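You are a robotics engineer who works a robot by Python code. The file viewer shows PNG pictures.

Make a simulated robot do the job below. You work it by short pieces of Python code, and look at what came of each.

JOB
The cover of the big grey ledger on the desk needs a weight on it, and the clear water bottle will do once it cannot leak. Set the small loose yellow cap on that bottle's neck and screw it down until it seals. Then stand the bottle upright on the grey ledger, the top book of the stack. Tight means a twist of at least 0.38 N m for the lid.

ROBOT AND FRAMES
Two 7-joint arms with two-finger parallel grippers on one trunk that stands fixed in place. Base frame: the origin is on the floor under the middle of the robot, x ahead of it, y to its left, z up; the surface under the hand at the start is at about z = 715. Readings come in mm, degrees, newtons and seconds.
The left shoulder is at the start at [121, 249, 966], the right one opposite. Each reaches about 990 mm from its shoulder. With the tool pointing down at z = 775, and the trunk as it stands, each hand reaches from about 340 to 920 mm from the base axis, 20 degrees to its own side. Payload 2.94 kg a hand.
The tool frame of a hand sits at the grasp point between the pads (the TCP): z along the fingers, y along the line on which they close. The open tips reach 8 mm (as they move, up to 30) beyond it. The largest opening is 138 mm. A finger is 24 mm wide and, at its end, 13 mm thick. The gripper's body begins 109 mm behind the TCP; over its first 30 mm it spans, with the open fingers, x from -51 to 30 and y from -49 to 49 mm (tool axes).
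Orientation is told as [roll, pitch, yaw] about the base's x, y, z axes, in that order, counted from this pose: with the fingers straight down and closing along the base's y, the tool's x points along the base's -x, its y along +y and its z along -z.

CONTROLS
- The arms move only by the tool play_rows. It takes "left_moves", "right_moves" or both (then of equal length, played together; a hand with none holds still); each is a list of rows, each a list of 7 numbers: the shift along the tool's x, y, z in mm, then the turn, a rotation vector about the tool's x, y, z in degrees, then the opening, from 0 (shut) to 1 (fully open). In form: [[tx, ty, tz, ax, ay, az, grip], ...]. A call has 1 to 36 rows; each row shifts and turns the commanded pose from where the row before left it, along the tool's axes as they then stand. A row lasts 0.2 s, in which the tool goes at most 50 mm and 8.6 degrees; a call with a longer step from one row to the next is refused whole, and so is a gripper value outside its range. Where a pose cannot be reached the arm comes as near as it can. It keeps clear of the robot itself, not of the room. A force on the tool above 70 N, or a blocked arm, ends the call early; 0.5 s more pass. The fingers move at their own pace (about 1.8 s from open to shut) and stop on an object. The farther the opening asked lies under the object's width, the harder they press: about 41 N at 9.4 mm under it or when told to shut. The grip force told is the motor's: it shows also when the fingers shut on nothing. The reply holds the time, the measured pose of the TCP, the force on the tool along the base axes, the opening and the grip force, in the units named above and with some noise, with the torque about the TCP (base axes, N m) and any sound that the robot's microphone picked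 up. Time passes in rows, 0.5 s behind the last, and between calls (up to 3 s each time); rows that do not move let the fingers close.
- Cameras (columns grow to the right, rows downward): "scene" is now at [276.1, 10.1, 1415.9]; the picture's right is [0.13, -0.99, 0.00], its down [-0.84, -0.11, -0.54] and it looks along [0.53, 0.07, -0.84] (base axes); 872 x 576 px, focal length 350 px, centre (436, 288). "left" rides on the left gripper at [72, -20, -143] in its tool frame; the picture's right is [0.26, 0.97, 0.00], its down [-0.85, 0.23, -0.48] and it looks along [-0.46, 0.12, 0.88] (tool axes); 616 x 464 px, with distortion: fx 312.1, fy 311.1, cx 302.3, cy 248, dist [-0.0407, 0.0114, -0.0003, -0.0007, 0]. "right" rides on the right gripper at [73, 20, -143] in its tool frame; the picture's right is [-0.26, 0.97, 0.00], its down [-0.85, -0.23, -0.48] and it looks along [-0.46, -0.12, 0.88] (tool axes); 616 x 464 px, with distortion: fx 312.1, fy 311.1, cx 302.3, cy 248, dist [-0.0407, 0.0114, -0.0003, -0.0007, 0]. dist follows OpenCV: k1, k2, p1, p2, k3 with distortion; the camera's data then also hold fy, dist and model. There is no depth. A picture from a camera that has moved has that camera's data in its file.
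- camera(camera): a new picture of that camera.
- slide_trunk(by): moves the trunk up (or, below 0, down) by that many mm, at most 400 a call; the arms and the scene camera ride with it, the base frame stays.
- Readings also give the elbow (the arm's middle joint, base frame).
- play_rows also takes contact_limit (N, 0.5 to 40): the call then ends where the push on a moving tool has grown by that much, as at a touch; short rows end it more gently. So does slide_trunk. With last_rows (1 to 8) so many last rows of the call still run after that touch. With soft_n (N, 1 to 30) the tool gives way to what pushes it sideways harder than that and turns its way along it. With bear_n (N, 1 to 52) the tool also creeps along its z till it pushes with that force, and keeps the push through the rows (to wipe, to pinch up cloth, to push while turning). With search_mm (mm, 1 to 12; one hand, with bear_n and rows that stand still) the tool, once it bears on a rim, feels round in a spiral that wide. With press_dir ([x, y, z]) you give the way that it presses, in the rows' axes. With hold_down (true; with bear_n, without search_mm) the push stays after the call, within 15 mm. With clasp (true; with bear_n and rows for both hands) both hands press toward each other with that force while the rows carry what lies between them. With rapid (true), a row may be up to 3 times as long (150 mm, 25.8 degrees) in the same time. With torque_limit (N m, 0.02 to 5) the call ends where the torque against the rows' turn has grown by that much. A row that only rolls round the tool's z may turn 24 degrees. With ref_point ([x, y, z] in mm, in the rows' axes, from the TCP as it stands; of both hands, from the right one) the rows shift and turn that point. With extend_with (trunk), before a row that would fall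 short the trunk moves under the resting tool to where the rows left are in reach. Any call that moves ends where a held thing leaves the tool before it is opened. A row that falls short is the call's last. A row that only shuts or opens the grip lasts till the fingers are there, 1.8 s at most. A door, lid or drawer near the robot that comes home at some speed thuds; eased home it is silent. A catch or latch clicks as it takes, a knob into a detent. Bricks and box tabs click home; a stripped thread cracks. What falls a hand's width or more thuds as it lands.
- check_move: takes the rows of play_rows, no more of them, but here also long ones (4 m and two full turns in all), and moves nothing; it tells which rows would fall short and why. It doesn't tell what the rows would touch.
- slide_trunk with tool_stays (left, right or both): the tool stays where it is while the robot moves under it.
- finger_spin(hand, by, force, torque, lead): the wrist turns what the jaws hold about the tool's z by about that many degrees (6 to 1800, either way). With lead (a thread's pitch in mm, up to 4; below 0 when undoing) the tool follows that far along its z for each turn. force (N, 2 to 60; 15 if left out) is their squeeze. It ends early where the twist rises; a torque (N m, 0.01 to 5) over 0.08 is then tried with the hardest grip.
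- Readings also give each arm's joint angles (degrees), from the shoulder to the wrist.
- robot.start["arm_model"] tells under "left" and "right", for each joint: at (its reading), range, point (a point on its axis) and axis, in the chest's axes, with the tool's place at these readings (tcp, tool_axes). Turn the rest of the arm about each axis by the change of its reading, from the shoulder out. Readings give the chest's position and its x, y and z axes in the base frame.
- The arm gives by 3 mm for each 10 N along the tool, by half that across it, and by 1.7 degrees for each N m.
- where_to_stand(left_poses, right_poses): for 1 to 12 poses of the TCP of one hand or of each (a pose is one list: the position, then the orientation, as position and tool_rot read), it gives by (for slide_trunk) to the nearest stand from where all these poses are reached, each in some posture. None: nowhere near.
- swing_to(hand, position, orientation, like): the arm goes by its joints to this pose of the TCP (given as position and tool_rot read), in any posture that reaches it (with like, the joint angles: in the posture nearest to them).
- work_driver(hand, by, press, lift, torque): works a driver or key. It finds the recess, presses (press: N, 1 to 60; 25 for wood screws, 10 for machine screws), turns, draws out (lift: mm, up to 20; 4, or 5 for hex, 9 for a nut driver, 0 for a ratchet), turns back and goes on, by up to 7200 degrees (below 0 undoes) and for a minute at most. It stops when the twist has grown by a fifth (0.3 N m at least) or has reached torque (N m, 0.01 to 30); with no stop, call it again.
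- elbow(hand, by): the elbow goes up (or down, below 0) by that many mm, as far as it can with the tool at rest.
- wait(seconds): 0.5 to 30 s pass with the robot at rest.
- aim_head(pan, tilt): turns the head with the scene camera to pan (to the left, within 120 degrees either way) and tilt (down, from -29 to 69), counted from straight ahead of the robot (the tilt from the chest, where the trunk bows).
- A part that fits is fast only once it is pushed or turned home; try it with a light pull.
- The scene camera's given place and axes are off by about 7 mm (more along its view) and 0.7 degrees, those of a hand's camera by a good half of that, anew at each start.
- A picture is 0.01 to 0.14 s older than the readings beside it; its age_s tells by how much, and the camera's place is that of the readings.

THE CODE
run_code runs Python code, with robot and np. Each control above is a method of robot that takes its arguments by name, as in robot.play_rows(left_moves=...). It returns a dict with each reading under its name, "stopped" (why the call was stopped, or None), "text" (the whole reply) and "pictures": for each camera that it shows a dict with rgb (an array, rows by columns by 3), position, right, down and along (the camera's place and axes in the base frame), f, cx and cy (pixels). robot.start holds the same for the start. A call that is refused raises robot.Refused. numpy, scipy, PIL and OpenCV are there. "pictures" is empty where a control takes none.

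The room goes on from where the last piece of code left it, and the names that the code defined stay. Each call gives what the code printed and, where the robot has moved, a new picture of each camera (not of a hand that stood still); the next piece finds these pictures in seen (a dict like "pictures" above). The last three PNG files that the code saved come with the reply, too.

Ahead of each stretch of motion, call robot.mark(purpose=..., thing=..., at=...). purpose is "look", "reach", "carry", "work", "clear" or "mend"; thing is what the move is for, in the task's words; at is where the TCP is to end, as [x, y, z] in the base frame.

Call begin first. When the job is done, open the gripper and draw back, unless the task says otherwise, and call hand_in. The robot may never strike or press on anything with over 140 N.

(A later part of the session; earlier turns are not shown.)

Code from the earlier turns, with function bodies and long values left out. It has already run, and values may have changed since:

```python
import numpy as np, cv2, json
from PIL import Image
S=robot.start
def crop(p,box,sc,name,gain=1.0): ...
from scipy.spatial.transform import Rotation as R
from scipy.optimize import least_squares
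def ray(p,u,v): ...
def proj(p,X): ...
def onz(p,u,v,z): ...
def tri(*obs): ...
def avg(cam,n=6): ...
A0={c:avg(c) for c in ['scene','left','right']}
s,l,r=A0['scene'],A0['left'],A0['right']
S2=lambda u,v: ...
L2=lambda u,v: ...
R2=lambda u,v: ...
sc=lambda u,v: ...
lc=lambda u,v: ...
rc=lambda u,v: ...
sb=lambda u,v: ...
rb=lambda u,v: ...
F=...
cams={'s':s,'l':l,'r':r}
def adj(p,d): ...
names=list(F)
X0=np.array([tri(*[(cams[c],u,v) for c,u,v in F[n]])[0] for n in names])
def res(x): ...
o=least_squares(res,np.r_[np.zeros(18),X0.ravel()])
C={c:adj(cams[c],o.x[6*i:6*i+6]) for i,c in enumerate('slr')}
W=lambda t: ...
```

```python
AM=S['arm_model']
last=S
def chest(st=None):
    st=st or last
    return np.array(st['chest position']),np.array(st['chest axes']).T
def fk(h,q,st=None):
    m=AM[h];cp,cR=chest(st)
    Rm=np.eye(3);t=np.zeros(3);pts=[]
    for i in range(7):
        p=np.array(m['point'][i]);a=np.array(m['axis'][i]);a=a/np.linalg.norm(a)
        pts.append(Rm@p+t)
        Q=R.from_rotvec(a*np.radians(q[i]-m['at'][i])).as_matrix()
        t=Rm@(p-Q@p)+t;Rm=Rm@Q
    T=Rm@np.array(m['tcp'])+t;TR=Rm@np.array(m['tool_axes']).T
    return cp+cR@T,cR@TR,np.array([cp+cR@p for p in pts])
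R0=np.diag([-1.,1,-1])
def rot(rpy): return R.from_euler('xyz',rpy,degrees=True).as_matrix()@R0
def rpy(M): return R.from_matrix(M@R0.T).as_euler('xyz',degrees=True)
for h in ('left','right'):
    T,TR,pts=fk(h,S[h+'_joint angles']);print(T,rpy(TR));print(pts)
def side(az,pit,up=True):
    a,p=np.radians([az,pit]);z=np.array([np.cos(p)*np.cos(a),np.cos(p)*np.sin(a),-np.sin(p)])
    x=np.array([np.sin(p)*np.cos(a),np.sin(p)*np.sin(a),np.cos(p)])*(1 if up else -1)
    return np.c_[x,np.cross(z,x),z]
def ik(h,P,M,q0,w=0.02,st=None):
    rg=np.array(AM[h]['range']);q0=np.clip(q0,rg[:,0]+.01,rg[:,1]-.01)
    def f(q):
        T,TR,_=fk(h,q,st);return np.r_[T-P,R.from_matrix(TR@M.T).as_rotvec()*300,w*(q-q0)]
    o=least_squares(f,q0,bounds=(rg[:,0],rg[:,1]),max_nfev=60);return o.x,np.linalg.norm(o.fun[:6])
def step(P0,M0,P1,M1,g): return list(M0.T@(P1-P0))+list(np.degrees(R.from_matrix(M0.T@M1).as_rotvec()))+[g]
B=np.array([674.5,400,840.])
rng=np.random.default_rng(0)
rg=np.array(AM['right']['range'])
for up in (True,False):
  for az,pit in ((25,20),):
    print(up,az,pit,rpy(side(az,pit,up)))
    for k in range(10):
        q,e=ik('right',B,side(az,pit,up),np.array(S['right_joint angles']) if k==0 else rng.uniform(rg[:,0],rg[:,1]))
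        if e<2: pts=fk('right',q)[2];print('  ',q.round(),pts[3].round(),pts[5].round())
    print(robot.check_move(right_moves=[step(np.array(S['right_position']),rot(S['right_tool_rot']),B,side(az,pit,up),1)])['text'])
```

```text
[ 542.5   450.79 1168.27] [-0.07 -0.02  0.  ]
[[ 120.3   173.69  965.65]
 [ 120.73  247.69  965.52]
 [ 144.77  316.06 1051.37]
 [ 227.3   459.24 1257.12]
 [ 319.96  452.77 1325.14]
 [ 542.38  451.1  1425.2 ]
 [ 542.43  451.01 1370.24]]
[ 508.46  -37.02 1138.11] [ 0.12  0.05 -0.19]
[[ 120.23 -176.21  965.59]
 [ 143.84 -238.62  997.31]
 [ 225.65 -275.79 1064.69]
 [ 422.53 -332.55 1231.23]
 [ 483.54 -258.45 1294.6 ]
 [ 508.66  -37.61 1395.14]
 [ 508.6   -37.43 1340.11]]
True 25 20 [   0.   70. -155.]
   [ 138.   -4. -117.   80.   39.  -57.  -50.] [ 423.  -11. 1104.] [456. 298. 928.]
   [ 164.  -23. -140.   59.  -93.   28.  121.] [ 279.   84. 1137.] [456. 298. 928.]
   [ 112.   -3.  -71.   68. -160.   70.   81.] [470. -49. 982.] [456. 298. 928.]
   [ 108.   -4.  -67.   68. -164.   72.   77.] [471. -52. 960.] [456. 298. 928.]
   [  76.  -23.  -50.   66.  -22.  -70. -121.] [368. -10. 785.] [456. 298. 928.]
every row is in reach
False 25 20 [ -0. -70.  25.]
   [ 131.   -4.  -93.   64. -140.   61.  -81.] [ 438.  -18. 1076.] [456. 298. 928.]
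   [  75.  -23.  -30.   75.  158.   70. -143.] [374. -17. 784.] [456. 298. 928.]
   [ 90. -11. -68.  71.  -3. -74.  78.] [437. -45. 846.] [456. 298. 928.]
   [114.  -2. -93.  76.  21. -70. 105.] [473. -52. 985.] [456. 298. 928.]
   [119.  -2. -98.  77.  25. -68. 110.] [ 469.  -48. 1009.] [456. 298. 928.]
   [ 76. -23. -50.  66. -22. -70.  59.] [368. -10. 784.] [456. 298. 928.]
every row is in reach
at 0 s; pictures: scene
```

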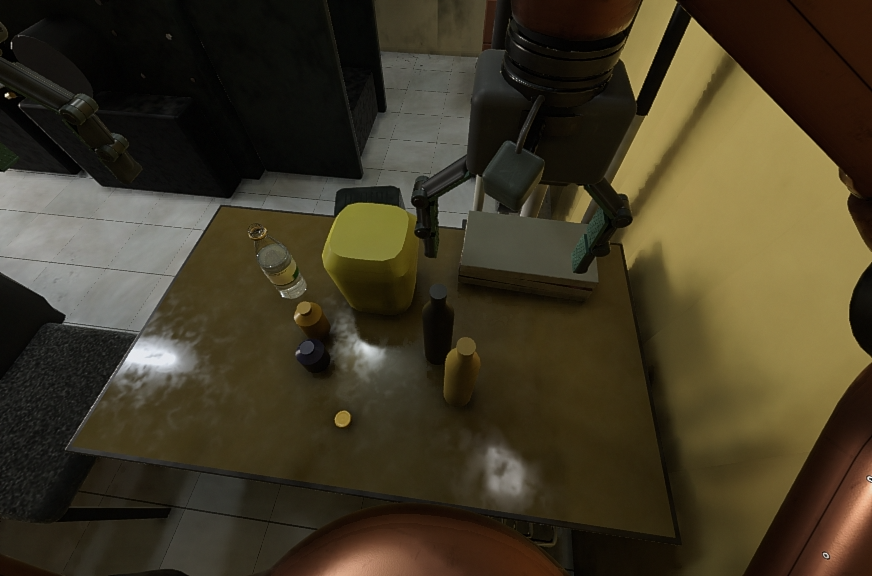

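```python
from scipy.interpolate import CubicSpline, PchipInterpolator
from scipy.spatial.transform import Slerp
def circ(c,rad,n=72,M=np.eye(3)):
    t=np.linspace(0,2*np.pi,n);return np.array(c)+np.c_[rad*np.cos(t),rad*np.sin(t),0*t]@M.T
def overlay(p,box,scl,name,curves,gain=1.3):
    im=p['rgb'][box[1]:box[3],box[0]:box[2]]
    im=np.clip(((im/255.)**(1/gain))*255,0,255).astype(np.uint8)
    im=np.ascontiguousarray(cv2.resize(im,None,fx=scl,fy=scl,interpolation=cv2.INTER_CUBIC))
    cols=[(255,0,0),(0,255,255),(255,0,255),(0,255,0),(60,60,255)]
    for i,c in enumerate(curves):
        uv=(proj(p,c)-box[:2]+.5)*scl-.5
        for u,v in uv:
            if abs(u)<1e4 and abs(v)<1e4: cv2.circle(im,(int(round(u)),int(round(v))),1,cols[i%5],-1)
    Image.fromarray(im).save(name)
cs=[circ([674.5,400,z],rr) for z,rr in [(718,28),(768,31),(822,31),(860,29),(916,16),(928,13)]]
overlay(C['s'],(235,210,325,310),10,'a.png',cs);overlay(C['l'],(210,165,300,260),10,'b.png',cs);overlay(C['r'],(526,120,616,220),10,'c.png',cs)
def pose(h,st=None):
    st=st or last;return np.array(st[h+'_position'],float),rot(st[h+'_tool_rot'])
def bez(ctrl,t):
    c=[np.array(x,float) for x in ctrl]
    while len(c)>1: c=[a*(1-t)+b*t for a,b in zip(c[:-1],c[1:])]
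    return c[0]
ease=lambda t:0.5-0.5*np.cos(np.pi*np.clip(t,0,1))
def path(h,ctrl,M1,g0,g1,n,rs=(0,1),gs=(0,1),start=None):
    P,M=start or pose(h);ctrl=[P]+list(ctrl)
    tt=np.linspace(0,1,200);pp=np.array([bez(ctrl,t) for t in tt]);L=np.r_[0,np.cumsum(np.linalg.norm(np.diff(pp,axis=0),axis=1))]+tt*1e-6
    sl=Slerp([0,1],R.from_matrix([M,M1]));rows=[];ps=[]
    for i in range(1,n+1):
        u=i/n;Pn=bez(ctrl,np.interp(ease(u)*L[-1],L,tt));Mn=sl(ease((u-rs[0])/(rs[1]-rs[0]))).as_matrix()
        g=g0+(g1-g0)*np.clip((u-gs[0])/(gs[1]-gs[0]),0,1)
        rows.append([float(x) for x in step(P,M,Pn,Mn,g)]);P,M=Pn,Mn;ps.append((P,M))
    a=np.array(rows);assert np.linalg.norm(a[:,:3],axis=1).max()<50 and np.linalg.norm(a[:,3:6],axis=1).max()<8.6,(np.linalg.norm(a[:,:3],axis=1).max(),np.linalg.norm(a[:,3:6],axis=1).max())
    return rows,ps
rows,ps=path('left',[(430,260,1080),(402,203,930),(402,203,830)],rot([0,0,0]),1,55/138,16)
print(robot.check_move(left_moves=rows+[[0,0,90,0,0,0,.4]])['text'])
q=np.array(S['left_joint angles'])
for P,M in ps[1::2]+[(np.array([402,203,745]),rot([0,0,0])),(np.array([450,250,950]),rot([0,0,0])),(np.array([674,400,945]),rot([0,0,0]))]:
    q,e=ik('left',P,M,q);print(P.round(),q.round(),round(e,1),fk('left',q)[2][3].round())
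```

```text
left hand would fall short: row 14, 15, 16, 17 (row 14: joint 4 at its end (1 is at the shoulder); short by 23.0 mm and 0.0 degrees; another posture of the arm reaches the last pose; with extend_with the robot looks for a place from which the rows are in reach)
[ 535.  437. 1162.] [   4.  141.   40.   75.  138. -114.   21.] 0.0 [ 218.  466. 1256.]
[ 511.  397. 1140.] [   9.  138.   39.   87.  140. -111.   30.] 0.0 [ 197.  481. 1250.]
[ 479.  341. 1100.] [  15.  135.   39.  102.  144. -105.   42.] 0.0 [ 179.  496. 1241.]
[ 445.  282. 1041.] [ 18. 134.  40. 118. 147. -96.  52.] 0.0 [ 171.  502. 1237.]
[420. 236. 969.] [ 16. 136.  41. 131. 147. -83.  60.] 0.0 [ 175.  495. 1243.]
[406. 211. 898.] [ 11. 139.  41. 141. 143. -69.  65.] 0.0 [ 191.  477. 1255.]
[402. 204. 848.] [  8. 147.  36. 144. 142. -57.  63.] 10.2 [ 206.  435. 1280.]
[402. 203. 830.] [  3. 147.  38. 144. 139. -56.  65.] 16.8 [ 224.  435. 1274.]
[402 203 745] [-21. 147.  45. 144. 119. -51.  76.] 36.7 [ 308.  440. 1226.]
[450 250 950] [ -1. 130.  54. 130. 138. -86.  63.] 0.0 [ 215.  519. 1208.]
[674 400 945] [-30. 144.  52.  80. 129. -87.  24.] 0.0 [ 321.  460. 1198.]
at 0 s; pictures: scene, a.png, b.png, c.png
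```

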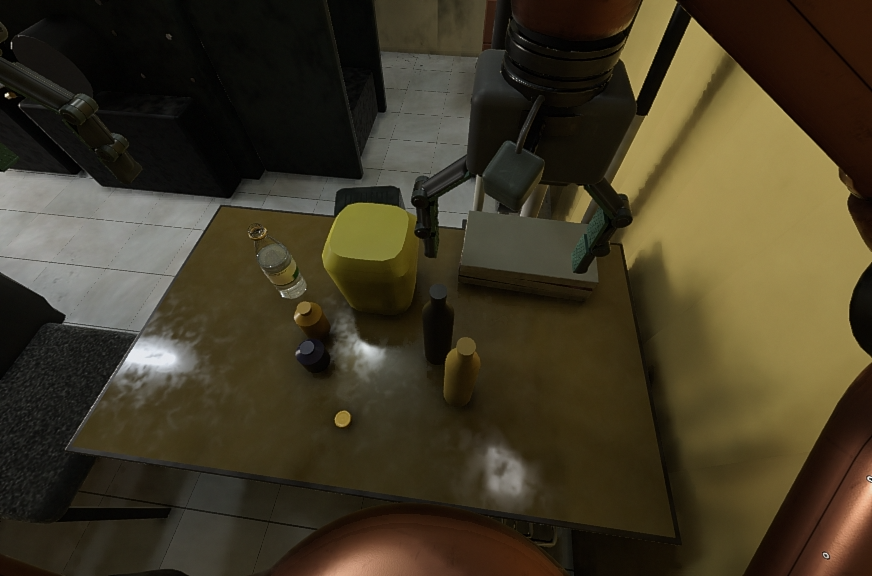

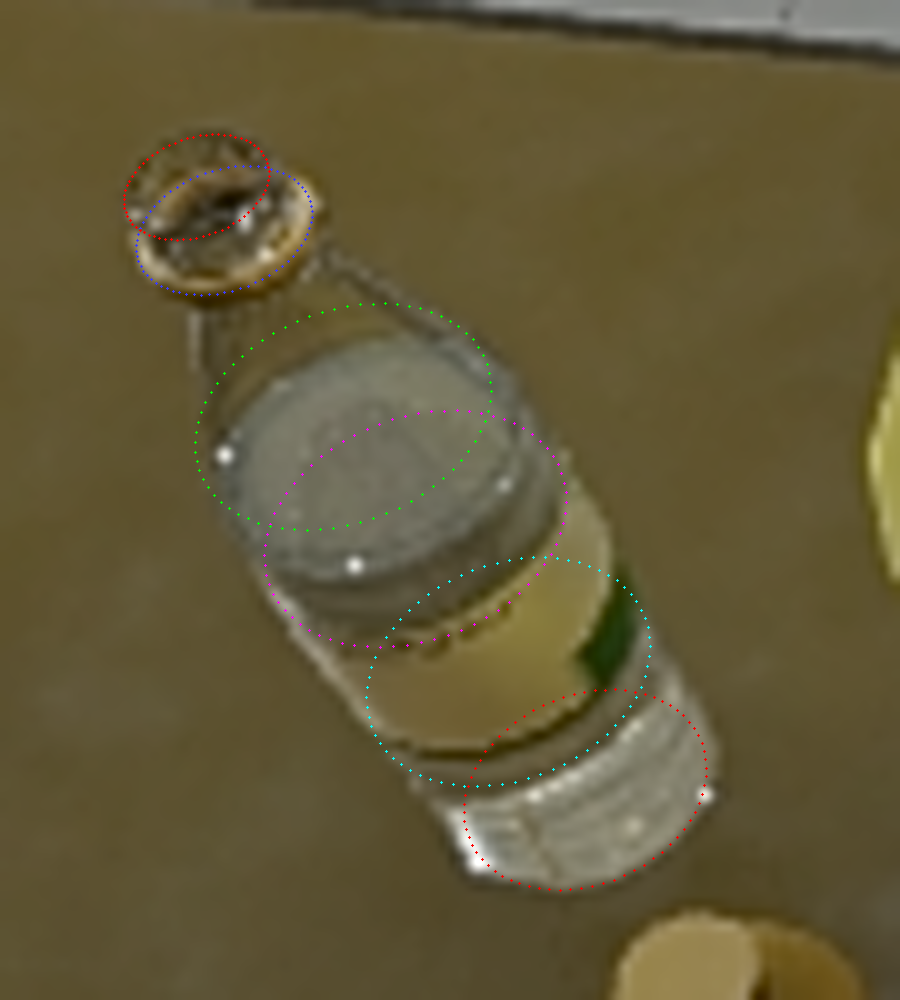

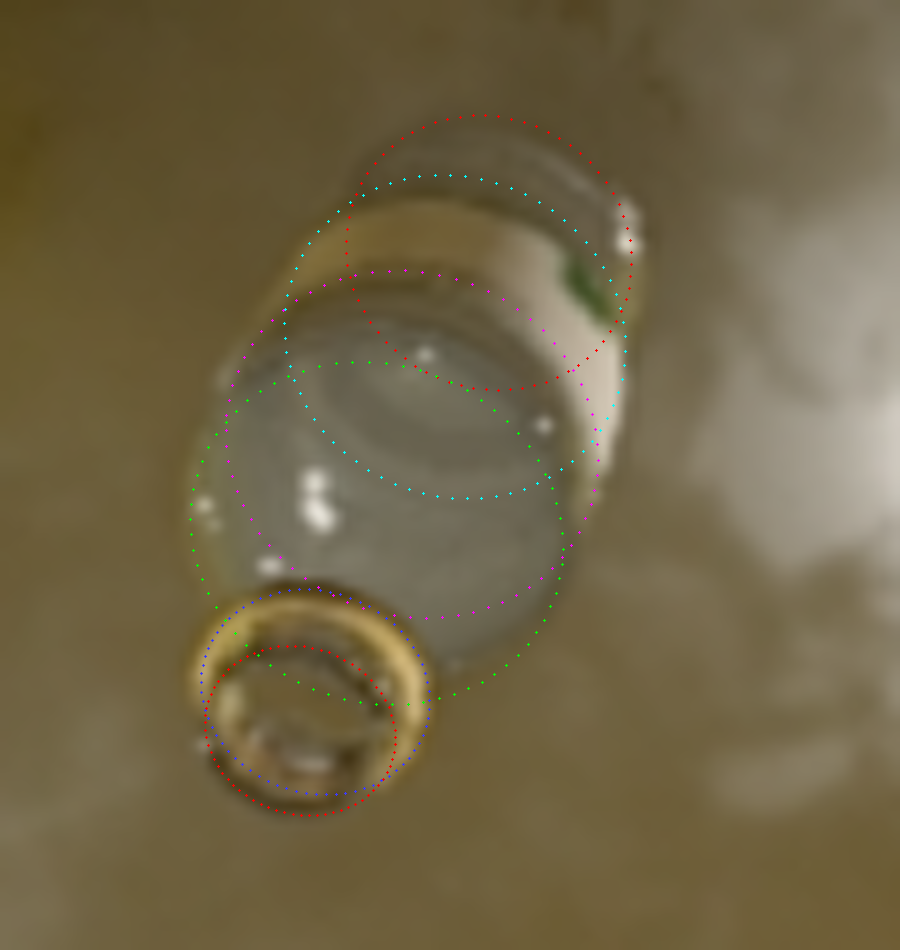

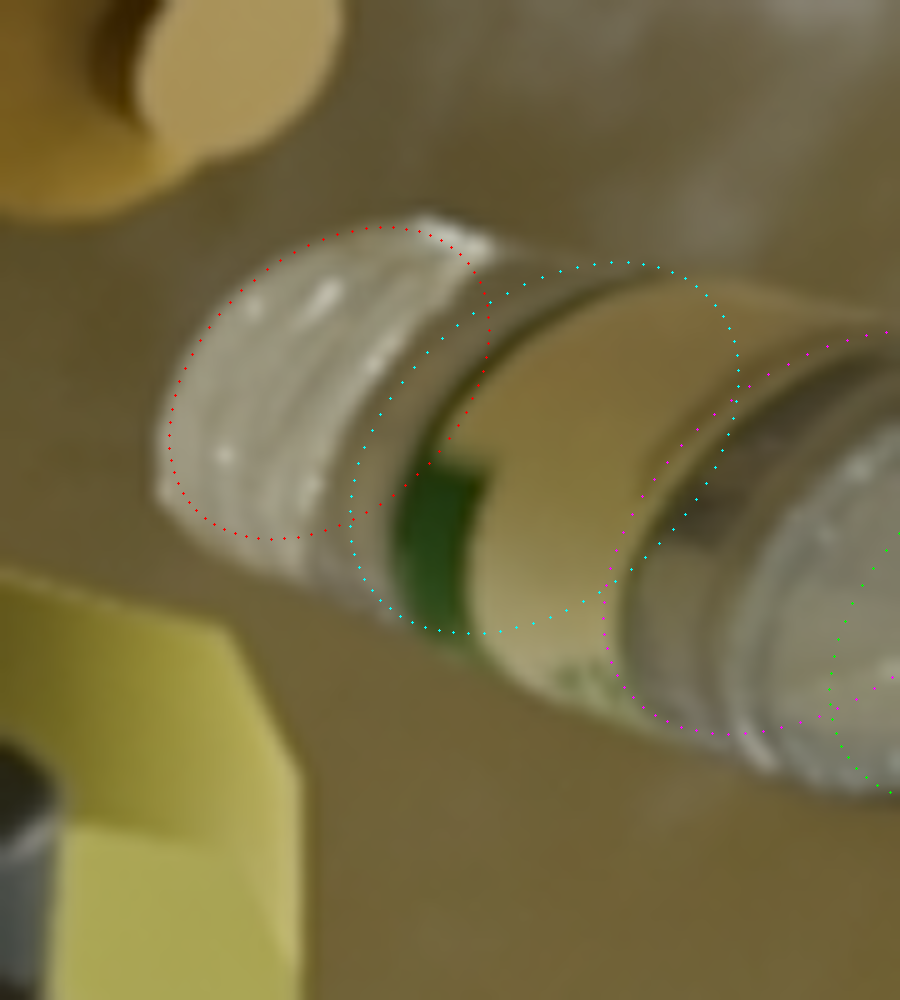

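```python
def ikfix(h,P,M,q0,j,val,st=None):
    rg=np.array(AM[h]['range']);q0=np.clip(q0,rg[:,0]+.01,rg[:,1]-.01)
    def f(q):
        T,TR,_=fk(h,q,st);return np.r_[T-P,R.from_matrix(TR@M.T).as_rotvec()*300,5*(q[j]-val)]
    o=least_squares(f,q0,bounds=(rg[:,0],rg[:,1]),max_nfev=40);return o.x,np.linalg.norm(o.fun)
q=np.array([-21,147,45,144,119,-51,76.])
for v in range(145,20,-10):
    q,e=ikfix('left',np.array([402,203,742]),rot([0,0,0]),q,1,v);print(q.round(),round(e,1),fk('left',q)[2][3].round())
print()
for k in range(14):
    q,e=ik('left',np.array([402,203,742]),rot([0,0,0]),rng.uniform(rg[:,0],rg[:,1]))
    if e<2: print(q.round(),fk('left',q)[2][3].round())
print(robot.where_to_stand(left_poses=[[402,203,742,0,0,0],[674,400,950,0,0,0]],right_poses=[[665,396,826,0,70,-155],[810,-140,905,0,70,180]])['text'])
```

```text
[-26. 145.  48. 144. 116. -54.  78.] 37.0 [ 314.  453. 1211.]
[-62. 135.  85. 144. 104. -73.  85.] 35.4 [ 329.  519. 1105.]
[-66. 129.  89. 144. 105. -73.  79.] 48.0 [ 300.  544. 1097.]
[-66. 124.  88. 144. 107. -72.  73.] 74.2 [ 268.  562. 1097.]
[-66. 118.  88. 144. 109. -70.  67.] 104.2 [ 234.  578. 1096.]
[-66. 112.  88. 144. 112. -69.  61.] 135.4 [ 198.  590. 1094.]
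[117.  83. -94. 144. 108. -74.  80.] 70.3 [ 356.  527. 1109.]
[ 146.   74. -129.  144.  112.  -56.   76.] 64.4 [ 352.  469. 1206.]
[ 159.   64. -143.  144.  119.  -44.   71.] 60.0 [ 344.  412. 1263.]
[ 163.   55. -147.  144.  125.  -37.   69.] 56.6 [ 345.  356. 1293.]
[ 165.   46. -147.  144.  132.  -32.   68.] 58.6 [ 343.  298. 1312.]
[ 169.   36. -147.  144.  143.  -27.   63.] 63.2 [ 328.  232. 1327.]
[ 170.   27. -147.  144.  153.  -19.   57.] 68.1 [ 324.  170. 1323.]

[  63.   67.  -33.  137.  -90.  107. -101.] [370. 534. 898.]
[  58.   60.  -26.  136.  -92.  115. -102.] [372. 517. 854.]
[ -36.  138.   51.  132.  -72.   59. -114.] [ 314.  493. 1168.]
by: -100.0
at 0 s; pictures: scene
```

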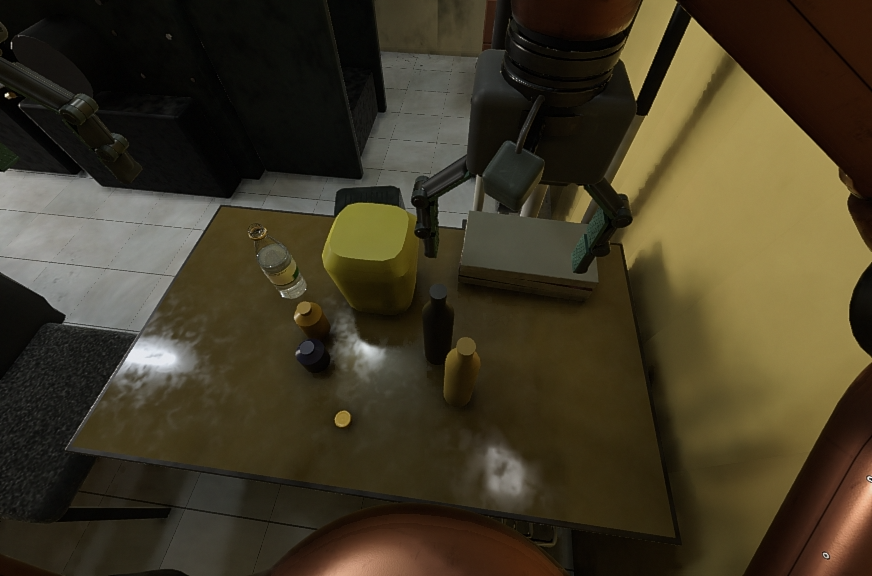

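```python
for p in [[402,203,742,0,0,0],[674,400,950,0,0,0]]: print('L',p,robot.where_to_stand(left_poses=[p])['text'])
for az,pit in [(15,20),(25,20),(35,20),(45,20),(25,30),(35,30)]:
    p=[665,396,826]+list(map(float,rpy(side(az,pit))));print('R',az,pit,robot.where_to_stand(right_poses=[p])['text'])
for az,pit in [(-20,20),(0,20),(25,20)]:
    p=[810,-140,905]+list(map(float,rpy(side(az,pit))));print('Rled',az,pit,robot.where_to_stand(right_poses=[p])['text'])
print(robot.where_to_stand(right_poses=[[402,203,742,0,0,0]])['text'])
def fake(dz,dx,bow):
    return {'chest position':[101.5+dx,-1,971.1+dz],'chest axes':R.from_euler('y',bow,degrees=True).as_matrix().T}
for dz,dx,bow in [(50,0,16.4),(100,0,16.4),(150,0,16.4),(200,0,16.4),(50,-30,10),(100,-60,5),(-100,40,30)]:
    st=fake(dz,dx,bow);q,e=ik('left',np.array([402,203,742]),rot([0,0,0]),np.array([8,140,41,140,143,-69,65.]),st=st);print(dz,dx,q.round(),round(e,1))
```

```text
L [402, 203, 742, 0, 0, 0] by: 0.0
L [674, 400, 950, 0, 0, 0] by: 0.0
R 15 20 by: -100.0
R 25 20 by: -100.0
R 35 20 by: -100.0
R 45 20 by: 0.0
R 25 30 by: -100.0
R 35 30 by: -100.0
Rled -20 20 by: 0.0
Rled 0 20 by: 0.0
Rled 25 20 by: 0.0
by: 0.0
50 0 [-66. 138.  77. 144.  93. -67.  88.] 35.1
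100 0 [-66. 142.  65. 144.  80. -59.  93.] 27.5
150 0 [-66. 147.  52. 144.  64. -51. 103.] 11.3
200 0 [-66. 147.  42. 143.  51. -44. 108.] 25.5
50 -30 [-66. 140.  70. 144.  90. -62.  88.] 11.6
100 -60 [-66. 147.  54. 141.  82. -50.  90.] 9.4
-100 40 [ 27. 147.  33. 144. 148. -62.  63.] 38.3
at 0 s; pictures: scene
```

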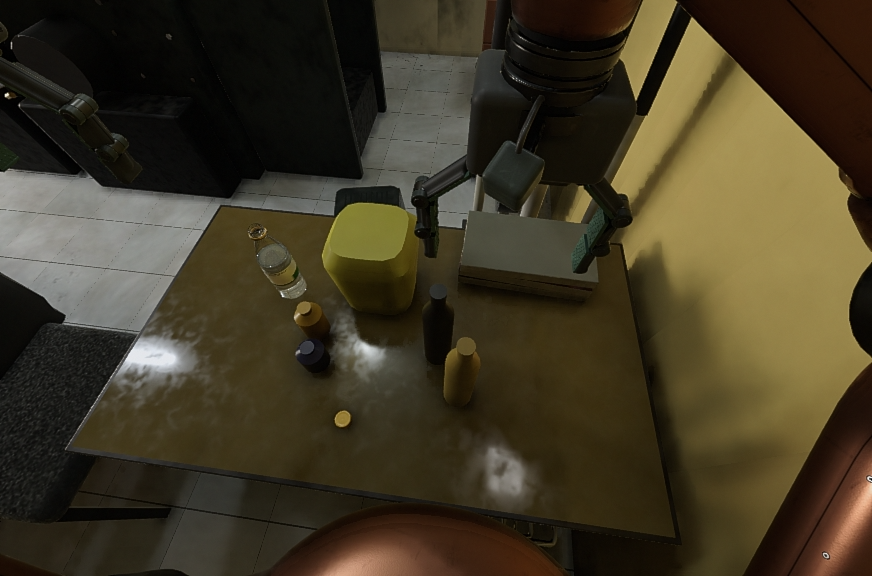

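```python
Pr,Mr=pose('right')
for up in (True,False):
  for az,pit in [(15,20),(25,20),(30,20),(35,20),(40,20),(45,20),(25,30),(35,30)]:
    M=side(az,pit,up);P=np.array([674.5,400,825])-8*M[:,2];Pp=P-110*M[:,2]+[0,0,30]
    print(up,az,pit,robot.check_move(right_moves=[step(Pr,Mr,Pp,M,.7),step(Pp,M,P,M,.7)])['text'],'|',robot.where_to_stand(right_poses=[list(P)+list(rpy(M))])['text'])
```

```text
True 15 20 every row is in reach | by: -100.0
True 25 20 every row is in reach | by: -100.0
True 30 20 every row is in reach | by: -100.0
True 35 20 every row is in reach | by: -100.0
True 40 20 every row is in reach | by: 0.0
True 45 20 every row is in reach | by: 0.0
True 25 30 every row is in reach | by: -100.0
True 35 30 every row is in reach | by: -100.0
False 15 20 every row is in reach | by: -100.0
False 25 20 every row is in reach | by: -100.0
False 30 20 every row is in reach | by: -100.0
False 35 20 every row is in reach | by: -100.0
False 40 20 every row is in reach | by: 0.0
False 45 20 every row is in reach | by: 0.0
False 25 30 every row is in reach | by: -100.0
False 35 30 every row is in reach | by: -100.0
at 0 s; pictures: scene
```

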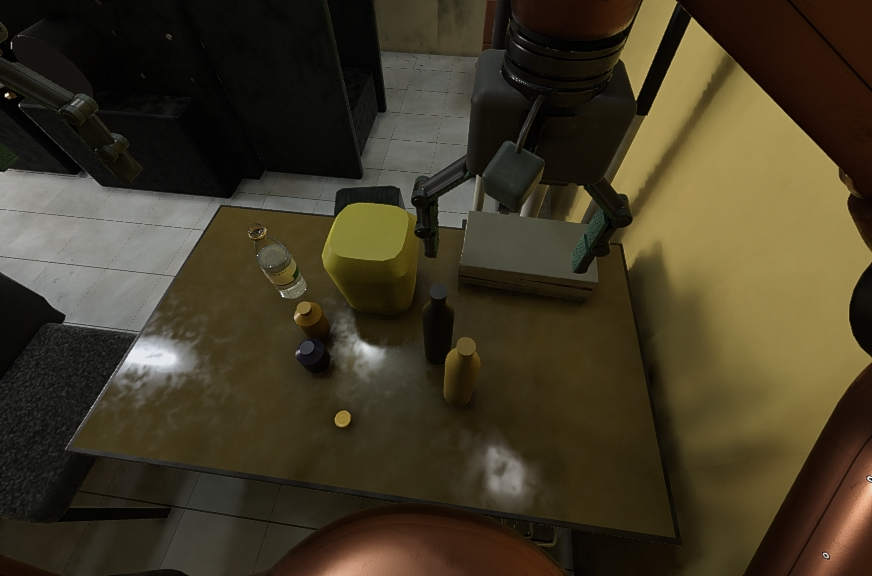

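```python
OBS={'bottle':(674.5,400,32,928),'orange':(580,310,14,816),'orangeS':(580,310,30,795),'blue':(510,290,30,787),'black':(561,42,32,965),'yel':(480,-9,32,960)}
def dist_obs(p,skip=()):
    d={}
    for k,(x,y,rr,z) in OBS.items():
        if k in skip: continue
        d[k]=np.hypot(np.maximum(np.hypot(p[:,0]-x,p[:,1]-y)-rr,0),np.maximum(p[:,2]-z,0))
    e=np.maximum(np.abs(p[:,:2]-[708,189])-50,0);d['can']=np.hypot(np.maximum(np.linalg.norm(e,axis=1)-40,0),np.maximum(p[:,2]-920,0))
    d['wall']=p[:,1]+445
    d['table']=np.hypot(np.maximum(284-p[:,0],0),np.maximum(p[:,2]-715,0))
    e=np.maximum(np.abs(p[:,:2]-[822,-139])-[88,150],0);d['ledger']=np.hypot(np.linalg.norm(e,axis=1),np.maximum(p[:,2]-791,0))
    return d
def handpts(w):
    b=[(x,y,z) for x in (-51,-10,30) for y in np.linspace(-49,49,7) for z in np.linspace(-200,-109,6)]
    f=[(x,sg*(w/2+t),z) for x in (-12,12) for sg in (-1,1) for t,z in ((13,28),(20,0),(20,-25),(30,-50),(25,-70))]
    c=[(x,y,z) for x in (55,100) for y in (-42,0,42) for z in (-135,-185)]
    return np.array(b+f+c,float)
def clear(h,q,w,skip=(),st=None):
    T,TR,pts=fk(h,q,st);o={}
    arm=np.vstack([np.linspace(pts[i],pts[i+1],6) for i in range(1,6)])
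    da=dist_obs(arm,skip);dh=dist_obs(T+handpts(w)@TR.T,skip)
    for k in da: o['arm-'+k]=da[k].min()-60;o['hand-'+k]=dh[k].min()
    return sorted([(int(v),k) for k,v in o.items()])[:3]
q0=np.array(S['left_joint angles']);Pl,Ml=pose('left')
for yaw in (180,):
  for j2 in (138,120):
    Pt=np.array([402,203,830.])
    q1,e=ikfix('left',Pt,rot([0,0,yaw]),np.array([-20,138,51,132,-72,59,-114.+yaw]),1,j2);print(q1.round(),e)
    for t in np.linspace(0,1,9):
        q=q0+(q1-q0)*t;T,TR,pts=fk('left',q);u=(Pt-Pl)/np.linalg.norm(Pt-Pl);k=np.clip((T-Pl)@u,0,np.linalg.norm(Pt-Pl))
        print('  ',T.round(),TR[:,2].round(2),pts[3].round(),int(np.linalg.norm(T-Pl-k*u)),clear('left',q,138))
```

```text
[ -9. 138.  35. 131. -54.  64.  55.] 6.028860980027223e-13
   [ 542.  451. 1168.] [ 0. -0. -1.] [ 227.  459. 1257.] 0 [(231, 'hand-bottle'), (239, 'arm-table'), (253, 'hand-can')]
   [ 648.  499. 1186.] [ 0.38  0.3  -0.87] [ 231.  463. 1253.] 116 [(206, 'hand-bottle'), (239, 'arm-table'), (261, 'hand-can')]
   [ 738.  496. 1252.] [ 0.72  0.45 -0.54] [ 235.  466. 1249.] 216 [(239, 'arm-table'), (269, 'hand-bottle'), (314, 'hand-can')]
   [ 794.  407. 1316.] [ 0.95  0.28 -0.17] [ 238.  469. 1245.] 294 [(240, 'arm-table'), (310, 'hand-bottle'), (332, 'hand-can')]
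   [ 792.  252. 1318.] [ 0.99 -0.15  0.01] [ 241.  473. 1241.] 353 [(240, 'arm-table'), (304, 'hand-bottle'), (306, 'hand-can')]
   [ 723.  101. 1232.] [ 0.81 -0.58 -0.12] [ 244.  476. 1237.] 388 [(197, 'hand-black'), (219, 'hand-can'), (240, 'arm-table')]
   [ 605.   30. 1080.] [ 0.47 -0.74 -0.48] [ 247.  479. 1232.] 329 [(30, 'hand-black'), (89, 'hand-yel'), (99, 'hand-can')]
   [482.  73. 926.] [ 0.15 -0.51 -0.85] [ 250.  483. 1228.] 178 [(0, 'hand-yel'), (33, 'hand-black'), (121, 'hand-can')]
   [402. 203. 830.] [-0. -0. -1.] [ 252.  486. 1224.] 0 [(67, 'hand-blue'), (86, 'hand-table'), (98, 'hand-yel')]
[-53. 124.  85. 131. -68.  80.  63.] 31.097497467351097
   [ 542.  451. 1168.] [ 0. -0. -1.] [ 227.  459. 1257.] 0 [(231, 'hand-bottle'), (239, 'arm-table'), (253, 'hand-can')]
   [ 670.  490. 1169.] [ 0.41  0.26 -0.88] [ 245.  471. 1241.] 132 [(192, 'hand-bottle'), (241, 'arm-table'), (243, 'hand-can')]
   [ 775.  472. 1223.] [ 0.78  0.33 -0.54] [ 259.  483. 1223.] 239 [(243, 'arm-table'), (255, 'hand-bottle'), (281, 'hand-can')]
   [ 825.  368. 1284.] [ 0.98  0.08 -0.16] [ 269.  496. 1204.] 315 [(245, 'arm-table'), (272, 'hand-bottle'), (297, 'hand-can')]
   [ 789.  209. 1294.] [ 0.92 -0.38  0.04] [ 275.  508. 1185.] 367 [(248, 'arm-table'), (266, 'hand-bottle'), (273, 'hand-can')]
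   [ 678.   71. 1221.] [ 0.61 -0.79 -0.06] [ 277.  521. 1167.] 385 [(171, 'hand-black'), (209, 'hand-can'), (216, 'hand-yel')]
   [ 538.   23. 1081.] [ 0.23 -0.88 -0.42] [ 276.  533. 1149.] 309 [(29, 'hand-black'), (40, 'hand-yel'), (143, 'hand-can')]
   [433.  85. 930.] [-0.   -0.59 -0.81] [ 271.  545. 1134.] 156 [(0, 'hand-yel'), (76, 'hand-black'), (126, 'hand-can')]
   [395. 220. 832.] [ 0.02 -0.05 -1.  ] [ 264.  555. 1120.] 16 [(74, 'hand-blue'), (84, 'hand-table'), (120, 'hand-yel')]
at 0 s; pictures: none, as the robot has not moved
```

```python
for ln in (5,7,8,9,10,12):
    M=rot([0,ln,-8]);Pg=np.array([402,203,718])-28*M[:,2];Ph=Pg+[0,0,80]
    rows,ps=path('left',[(450,270,1080),Ph+[10,0,100],Ph],M,1,55/138,16)
    print(ln,M[:,2],robot.check_move(left_moves=rows+[step(Ph,M,Ph-[0,0,20],M,.4)]*4)['text'])
q0=np.array(S['right_joint angles'])
def manifold(h,P,M,q,j=0,vals=range(100,171,10),w=64,skip=('bottle',)):
    out=[]
    for v in vals:
        q1,e=ikfix(h,P,M,q,j,v)
        if e<1: q=q1;print('   ',q.round(),fk(h,q)[2][3].round(),clear(h,q,w,skip));out.append(q)
    return out
Mg=side(25,28);Pg=np.array([674.5,400,832])-12*Mg[:,2]
print('grasp flipped');manifold('right',Pg,Mg,np.array([114,-2,-93,76,21,-70,-75.]),w=90)
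print('grasp same');manifold('right',Pg,Mg,np.array([112,-3,-71,68,-160,70,81.]),w=90)
for az in (0,25):
    M=side(az,28);P=np.array([810,-140,908])-12*M[:,2]
    print('ledger flipped',az);manifold('right',P,M,np.array([114,40,-73,100,21,-50,-75.]))
    print('ledger same',az);manifold('right',P,M,np.array([114,40,-73,100,-140,50,100.]))
```

```text
5 [-0.09  0.01 -1.  ] left hand would fall short: row 17, 18, 19, 20 (row 17: joint 2, 4 at its end (1 is at the shoulder); short by 19.0 mm and 0.0 degrees; another posture of the arm reaches the last pose; with extend_with the robot looks for a place from which the rows are in reach)
7 [-0.12  0.02 -0.99] left hand would fall short: row 18, 19, 20 (row 18: joint 2, 4 at its end (1 is at the shoulder); short by 12.0 mm and 0.0 degrees; another posture of the arm reaches the last pose; with extend_with the robot looks for a place from which the rows are in reach)
8 [-0.14  0.02 -0.99] left hand would fall short: row 20 (row 20: joint 4 at its end (1 is at the shoulder); short by 21.0 mm and 0.0 degrees; another posture of the arm reaches the last pose; with extend_with the robot looks for a place from which the rows are in reach)
9 [-0.15  0.02 -0.99] every row is in reach
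10 [-0.17  0.02 -0.98] every row is in reach
12 [-0.21  0.03 -0.98] every row is in reach
grasp flipped
    [100.  -7. -73.  75.  15. -78. -98.] [460. -50. 902.] [(-60, 'arm-yel'), (0, 'arm-black'), (27, 'hand-can')]
    [110.  -3. -83.  77.  26. -74. -87.] [474. -56. 962.] [(-60, 'arm-yel'), (-11, 'arm-black'), (27, 'hand-can')]
    [120.  -1. -94.  79.  35. -68. -77.] [ 470.  -51. 1021.] [(-23, 'arm-yel'), (-5, 'arm-black'), (27, 'hand-can')]
    [ 130.   -1. -104.   80.   42.  -61.  -67.] [ 452.  -38. 1076.] [(21, 'arm-yel'), (27, 'hand-can'), (27, 'hand-orange')]
    [ 140.   -3. -114.   81.   49.  -53.  -58.] [ 420.  -16. 1121.] [(27, 'hand-can'), (27, 'hand-orange'), (48, 'hand-orangeS')]
    [ 150.   -7. -124.   81.   54.  -43.  -48.] [ 376.   12. 1154.] [(27, 'hand-can'), (27, 'hand-orange'), (48, 'hand-orangeS')]
    [ 160.  -13. -135.   82.   58.  -31.  -36.] [ 321.   45. 1169.] [(27, 'hand-can'), (27, 'hand-orange'), (48, 'hand-orangeS')]
    [ 170.  -22. -147.   81.   57.  -17.  -19.] [ 260.   81. 1161.] [(27, 'hand-can'), (28, 'hand-orange'), (49, 'hand-orangeS')]
grasp same
    [ 110.   -4.  -64.   66. -155.   73.   71.] [471. -51. 971.] [(-46, 'arm-yel'), (-24, 'arm-black'), (27, 'hand-can')]
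    [ 120.   -2.  -76.   64. -142.   67.   81.] [ 465.  -43. 1028.] [(7, 'arm-yel'), (13, 'arm-black'), (27, 'hand-can')]
    [ 130.   -2.  -89.   62. -130.   60.   89.] [ 444.  -27. 1078.] [(27, 'hand-can'), (27, 'hand-orange'), (48, 'hand-orangeS')]
    [ 140.   -4. -103.   61. -118.   51.   95.] [ 411.   -5. 1120.] [(27, 'hand-can'), (27, 'hand-orange'), (48, 'hand-orangeS')]
    [ 150.   -9. -117.   60. -103.   41.  100.] [ 367.   23. 1148.] [(27, 'hand-can'), (27, 'hand-orange'), (48, 'hand-orangeS')]
    [ 160.  -15. -133.   59.  -84.   29.  101.] [ 314.   56. 1159.] [(27, 'hand-can'), (27, 'hand-orange'), (48, 'hand-orangeS')]
ledger flipped 0
    [100.  65. -80. 122.  30. -76. -87.] [ 442. -471. 1028.] [(-86, 'arm-wall'), (88, 'arm-yel'), (98, 'hand-ledger')]
    [110.  67. -92. 122.  31. -71. -81.] [ 436. -467. 1073.] [(-81, 'arm-wall'), (88, 'arm-yel'), (98, 'hand-ledger')]
    [ 120.   67. -105.  122.   32.  -66.  -74.] [ 429. -456. 1115.] [(-70, 'arm-wall'), (88, 'arm-yel'), (98, 'hand-ledger')]
    [ 130.   65. -118.  122.   31.  -61.  -67.] [ 421. -438. 1156.] [(-53, 'arm-wall'), (88, 'arm-yel'), (98, 'hand-ledger')]
    [ 140.   61. -131.  122.   30.  -55.  -59.] [ 410. -412. 1198.] [(-26, 'arm-wall'), (88, 'arm-yel'), (98, 'hand-ledger')]
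    [ 150.   55. -145.  121.   28.  -48.  -47.] [ 397. -368. 1243.] [(16, 'arm-wall'), (88, 'arm-yel'), (98, 'hand-ledger')]
ledger same 0
    [ 100.   64.  -63.  108. -138.   75.   72.] [ 446. -465. 1036.] [(-80, 'arm-wall'), (88, 'arm-yel'), (98, 'hand-ledger')]
    [ 110.   65.  -76.  108. -135.   70.   78.] [ 439. -459. 1081.] [(-74, 'arm-wall'), (88, 'arm-yel'), (98, 'hand-ledger')]
    [ 120.   65.  -89.  108. -133.   65.   84.] [ 432. -447. 1122.] [(-61, 'arm-wall'), (88, 'arm-yel'), (98, 'hand-ledger')]
    [ 130.   64. -102.  107. -131.   60.   90.] [ 423. -428. 1163.] [(-42, 'arm-wall'), (88, 'arm-yel'), (98, 'hand-ledger')]
    [ 140.   60. -116.  107. -129.   54.   98.] [ 413. -399. 1205.] [(-13, 'arm-wall'), (88, 'arm-yel'), (98, 'hand-ledger')]
    [ 150.   53. -130.  106. -128.   46.  107.] [ 399. -352. 1249.] [(32, 'arm-wall'), (88, 'arm-yel'), (98, 'hand-ledger')]
    [ 160.   40. -147.  106. -129.   35.  124.] [ 376. -266. 1293.] [(88, 'arm-yel'), (98, 'hand-ledger'), (103, 'arm-black')]
ledger flipped 25
    [ 100.   78.  -84.  121.   35.  -40. -105.] [ 384. -527. 1049.] [(-142, 'arm-wall'), (98, 'hand-ledger'), (171, 'hand-wall')]
    [110.  78. -97. 120.  31. -35. -98.] [ 380. -521. 1082.] [(-135, 'arm-wall'), (98, 'hand-ledger'), (171, 'hand-wall')]
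    [ 120.   78. -110.  119.   25.  -31.  -89.] [ 378. -511. 1113.] [(-125, 'arm-wall'), (98, 'hand-ledger'), (171, 'hand-wall')]
    [ 130.   76. -124.  117.   17.  -26.  -77.] [ 375. -496. 1146.] [(-110, 'arm-wall'), (98, 'hand-ledger'), (171, 'hand-wall')]
    [ 140.   72. -138.  115.    4.  -21.  -59.] [ 373. -472. 1182.] [(-87, 'arm-wall'), (98, 'hand-ledger'), (171, 'hand-wall')]
ledger same 25
    [ 100.   76.  -71.  104. -116.   39.   43.] [ 390. -521. 1054.] [(-135, 'arm-wall'), (98, 'hand-ledger'), (171, 'hand-wall')]
    [ 110.   77.  -84.  104. -115.   34.   48.] [ 386. -514. 1088.] [(-128, 'arm-wall'), (98, 'hand-ledger'), (171, 'hand-wall')]
    [ 120.   77.  -96.  104. -116.   29.   53.] [ 383. -503. 1120.] [(-117, 'arm-wall'), (98, 'hand-ledger'), (171, 'hand-wall')]
    [ 130.   75. -109.  104. -117.   25.   59.] [ 380. -486. 1154.] [(-101, 'arm-wall'), (98, 'hand-ledger'), (171, 'hand-wall')]
    [ 140.   71. -122.  104. -122.   20.   70.] [ 376. -462. 1191.] [(-76, 'arm-wall'), (98, 'hand-ledger'), (171, 'hand-wall')]
    [ 150.   64. -136.  105. -136.   15.   92.] [ 372. -420. 1234.] [(-35, 'arm-wall'), (98, 'hand-ledger'), (171, 'hand-wall')]
at 0 s; pictures: scene
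```

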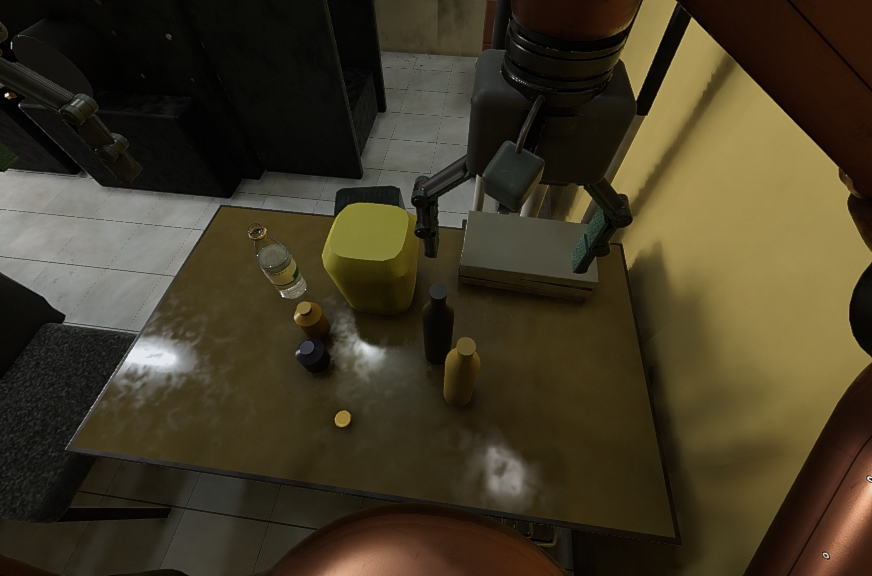

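```python
def play(**k):
    global last
    last=robot.play_rows(**k);print(last['text']);return last
Mc=rot([0,10,-8]);Pg=np.array([402,203,718])-28*Mc[:,2];Ph=Pg+[0,0,55]
rows,ps=path('left',[(450,270,1080),Ph+[5,0,120],Ph],Mc,1,52/138,17,gs=(0,.8))
print(robot.check_move(left_moves=rows)['text'])
robot.mark(purpose='reach',thing='small loose yellow cap',at=[float(x) for x in Pg])
play(left_moves=rows)
```

```text
every row is in reach
time: 4.1
left_position: [407.7, 201.5, 800.4]
left_tool_rot: [0.2, 10.1, -7.7]
left_force: [0.7, 0.6, -0.1]
left_moment: [0.01, -0.02, 0.0]
left_grip_width: 52.3
left_grasp_force: 0.0
left_joint angles: [-24.2, 139.7, 58.2, 141.2, 129.3, -67.0, 65.4]
left_elbow: [293.9, 477.0, 1206.5]
right_position: [509.3, -34.3, 1139.2]
right_tool_rot: [0.2, 0.1, -0.1]
right_force: [-0.7, 0.2, -0.2]
right_moment: [0.01, 0.0, 0.02]
right_grip_width: 138.0
right_grasp_force: 0.1
right_joint angles: [140.9, 50.2, -72.7, 75.6, -55.5, 115.2, -113.5]
right_elbow: [423.2, -330.6, 1230.4]
left joints allow a turn about the tool's z of: [240.0, -110.0]
trunk travel left (down, up): [-143.0, 591.0]
chest position: [101.6, -1.1, 971.2]
chest axes: [[0.9592, 0.0, -0.2827], [0.0, 1.0, -0.0001], [0.2827, 0.0001, 0.9592]]
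head pan, tilt: [7.8, 57.6]
at 4 s; pictures: scene, left
```

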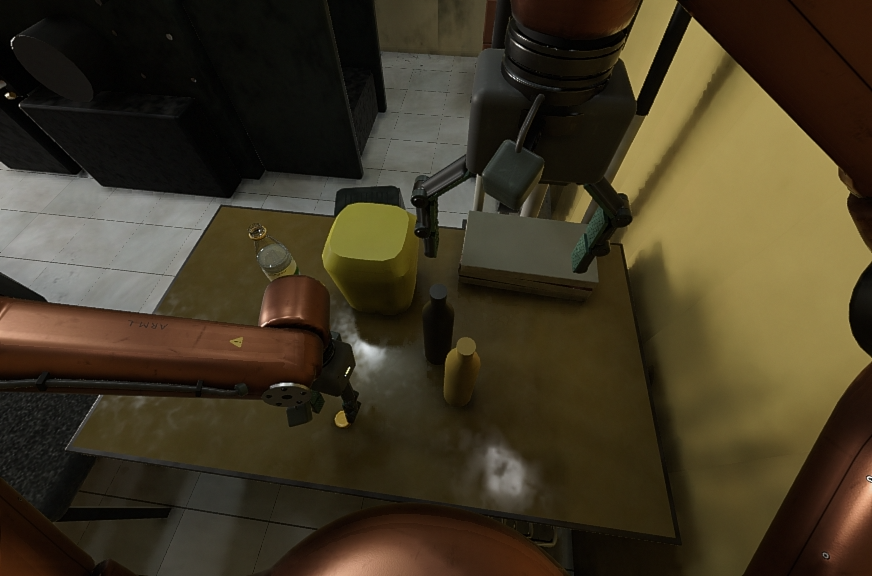

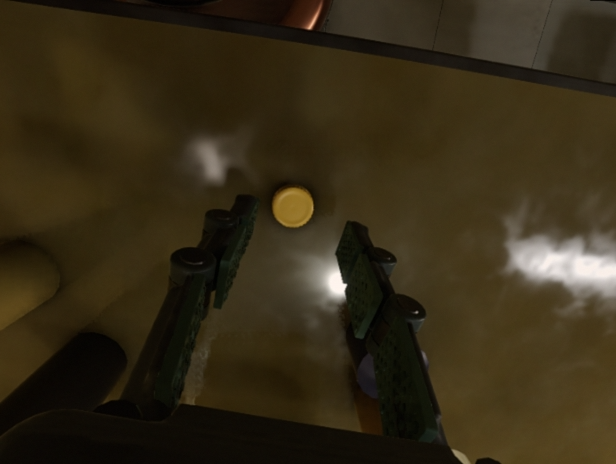

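```python
A1={c:avg(c) for c in ['scene','left','right']};st1=last
crop(A1['left'],(215,165,385,295),8,'a.png',1.8)
crop(A1['right'],(390,0,550,90),8,'b.png',1.6)
crop(A1['left'],(263,176,323,236),16,'c.png',1.0)
```

```text
at 4 s; pictures: a.png, b.png, c.png
```

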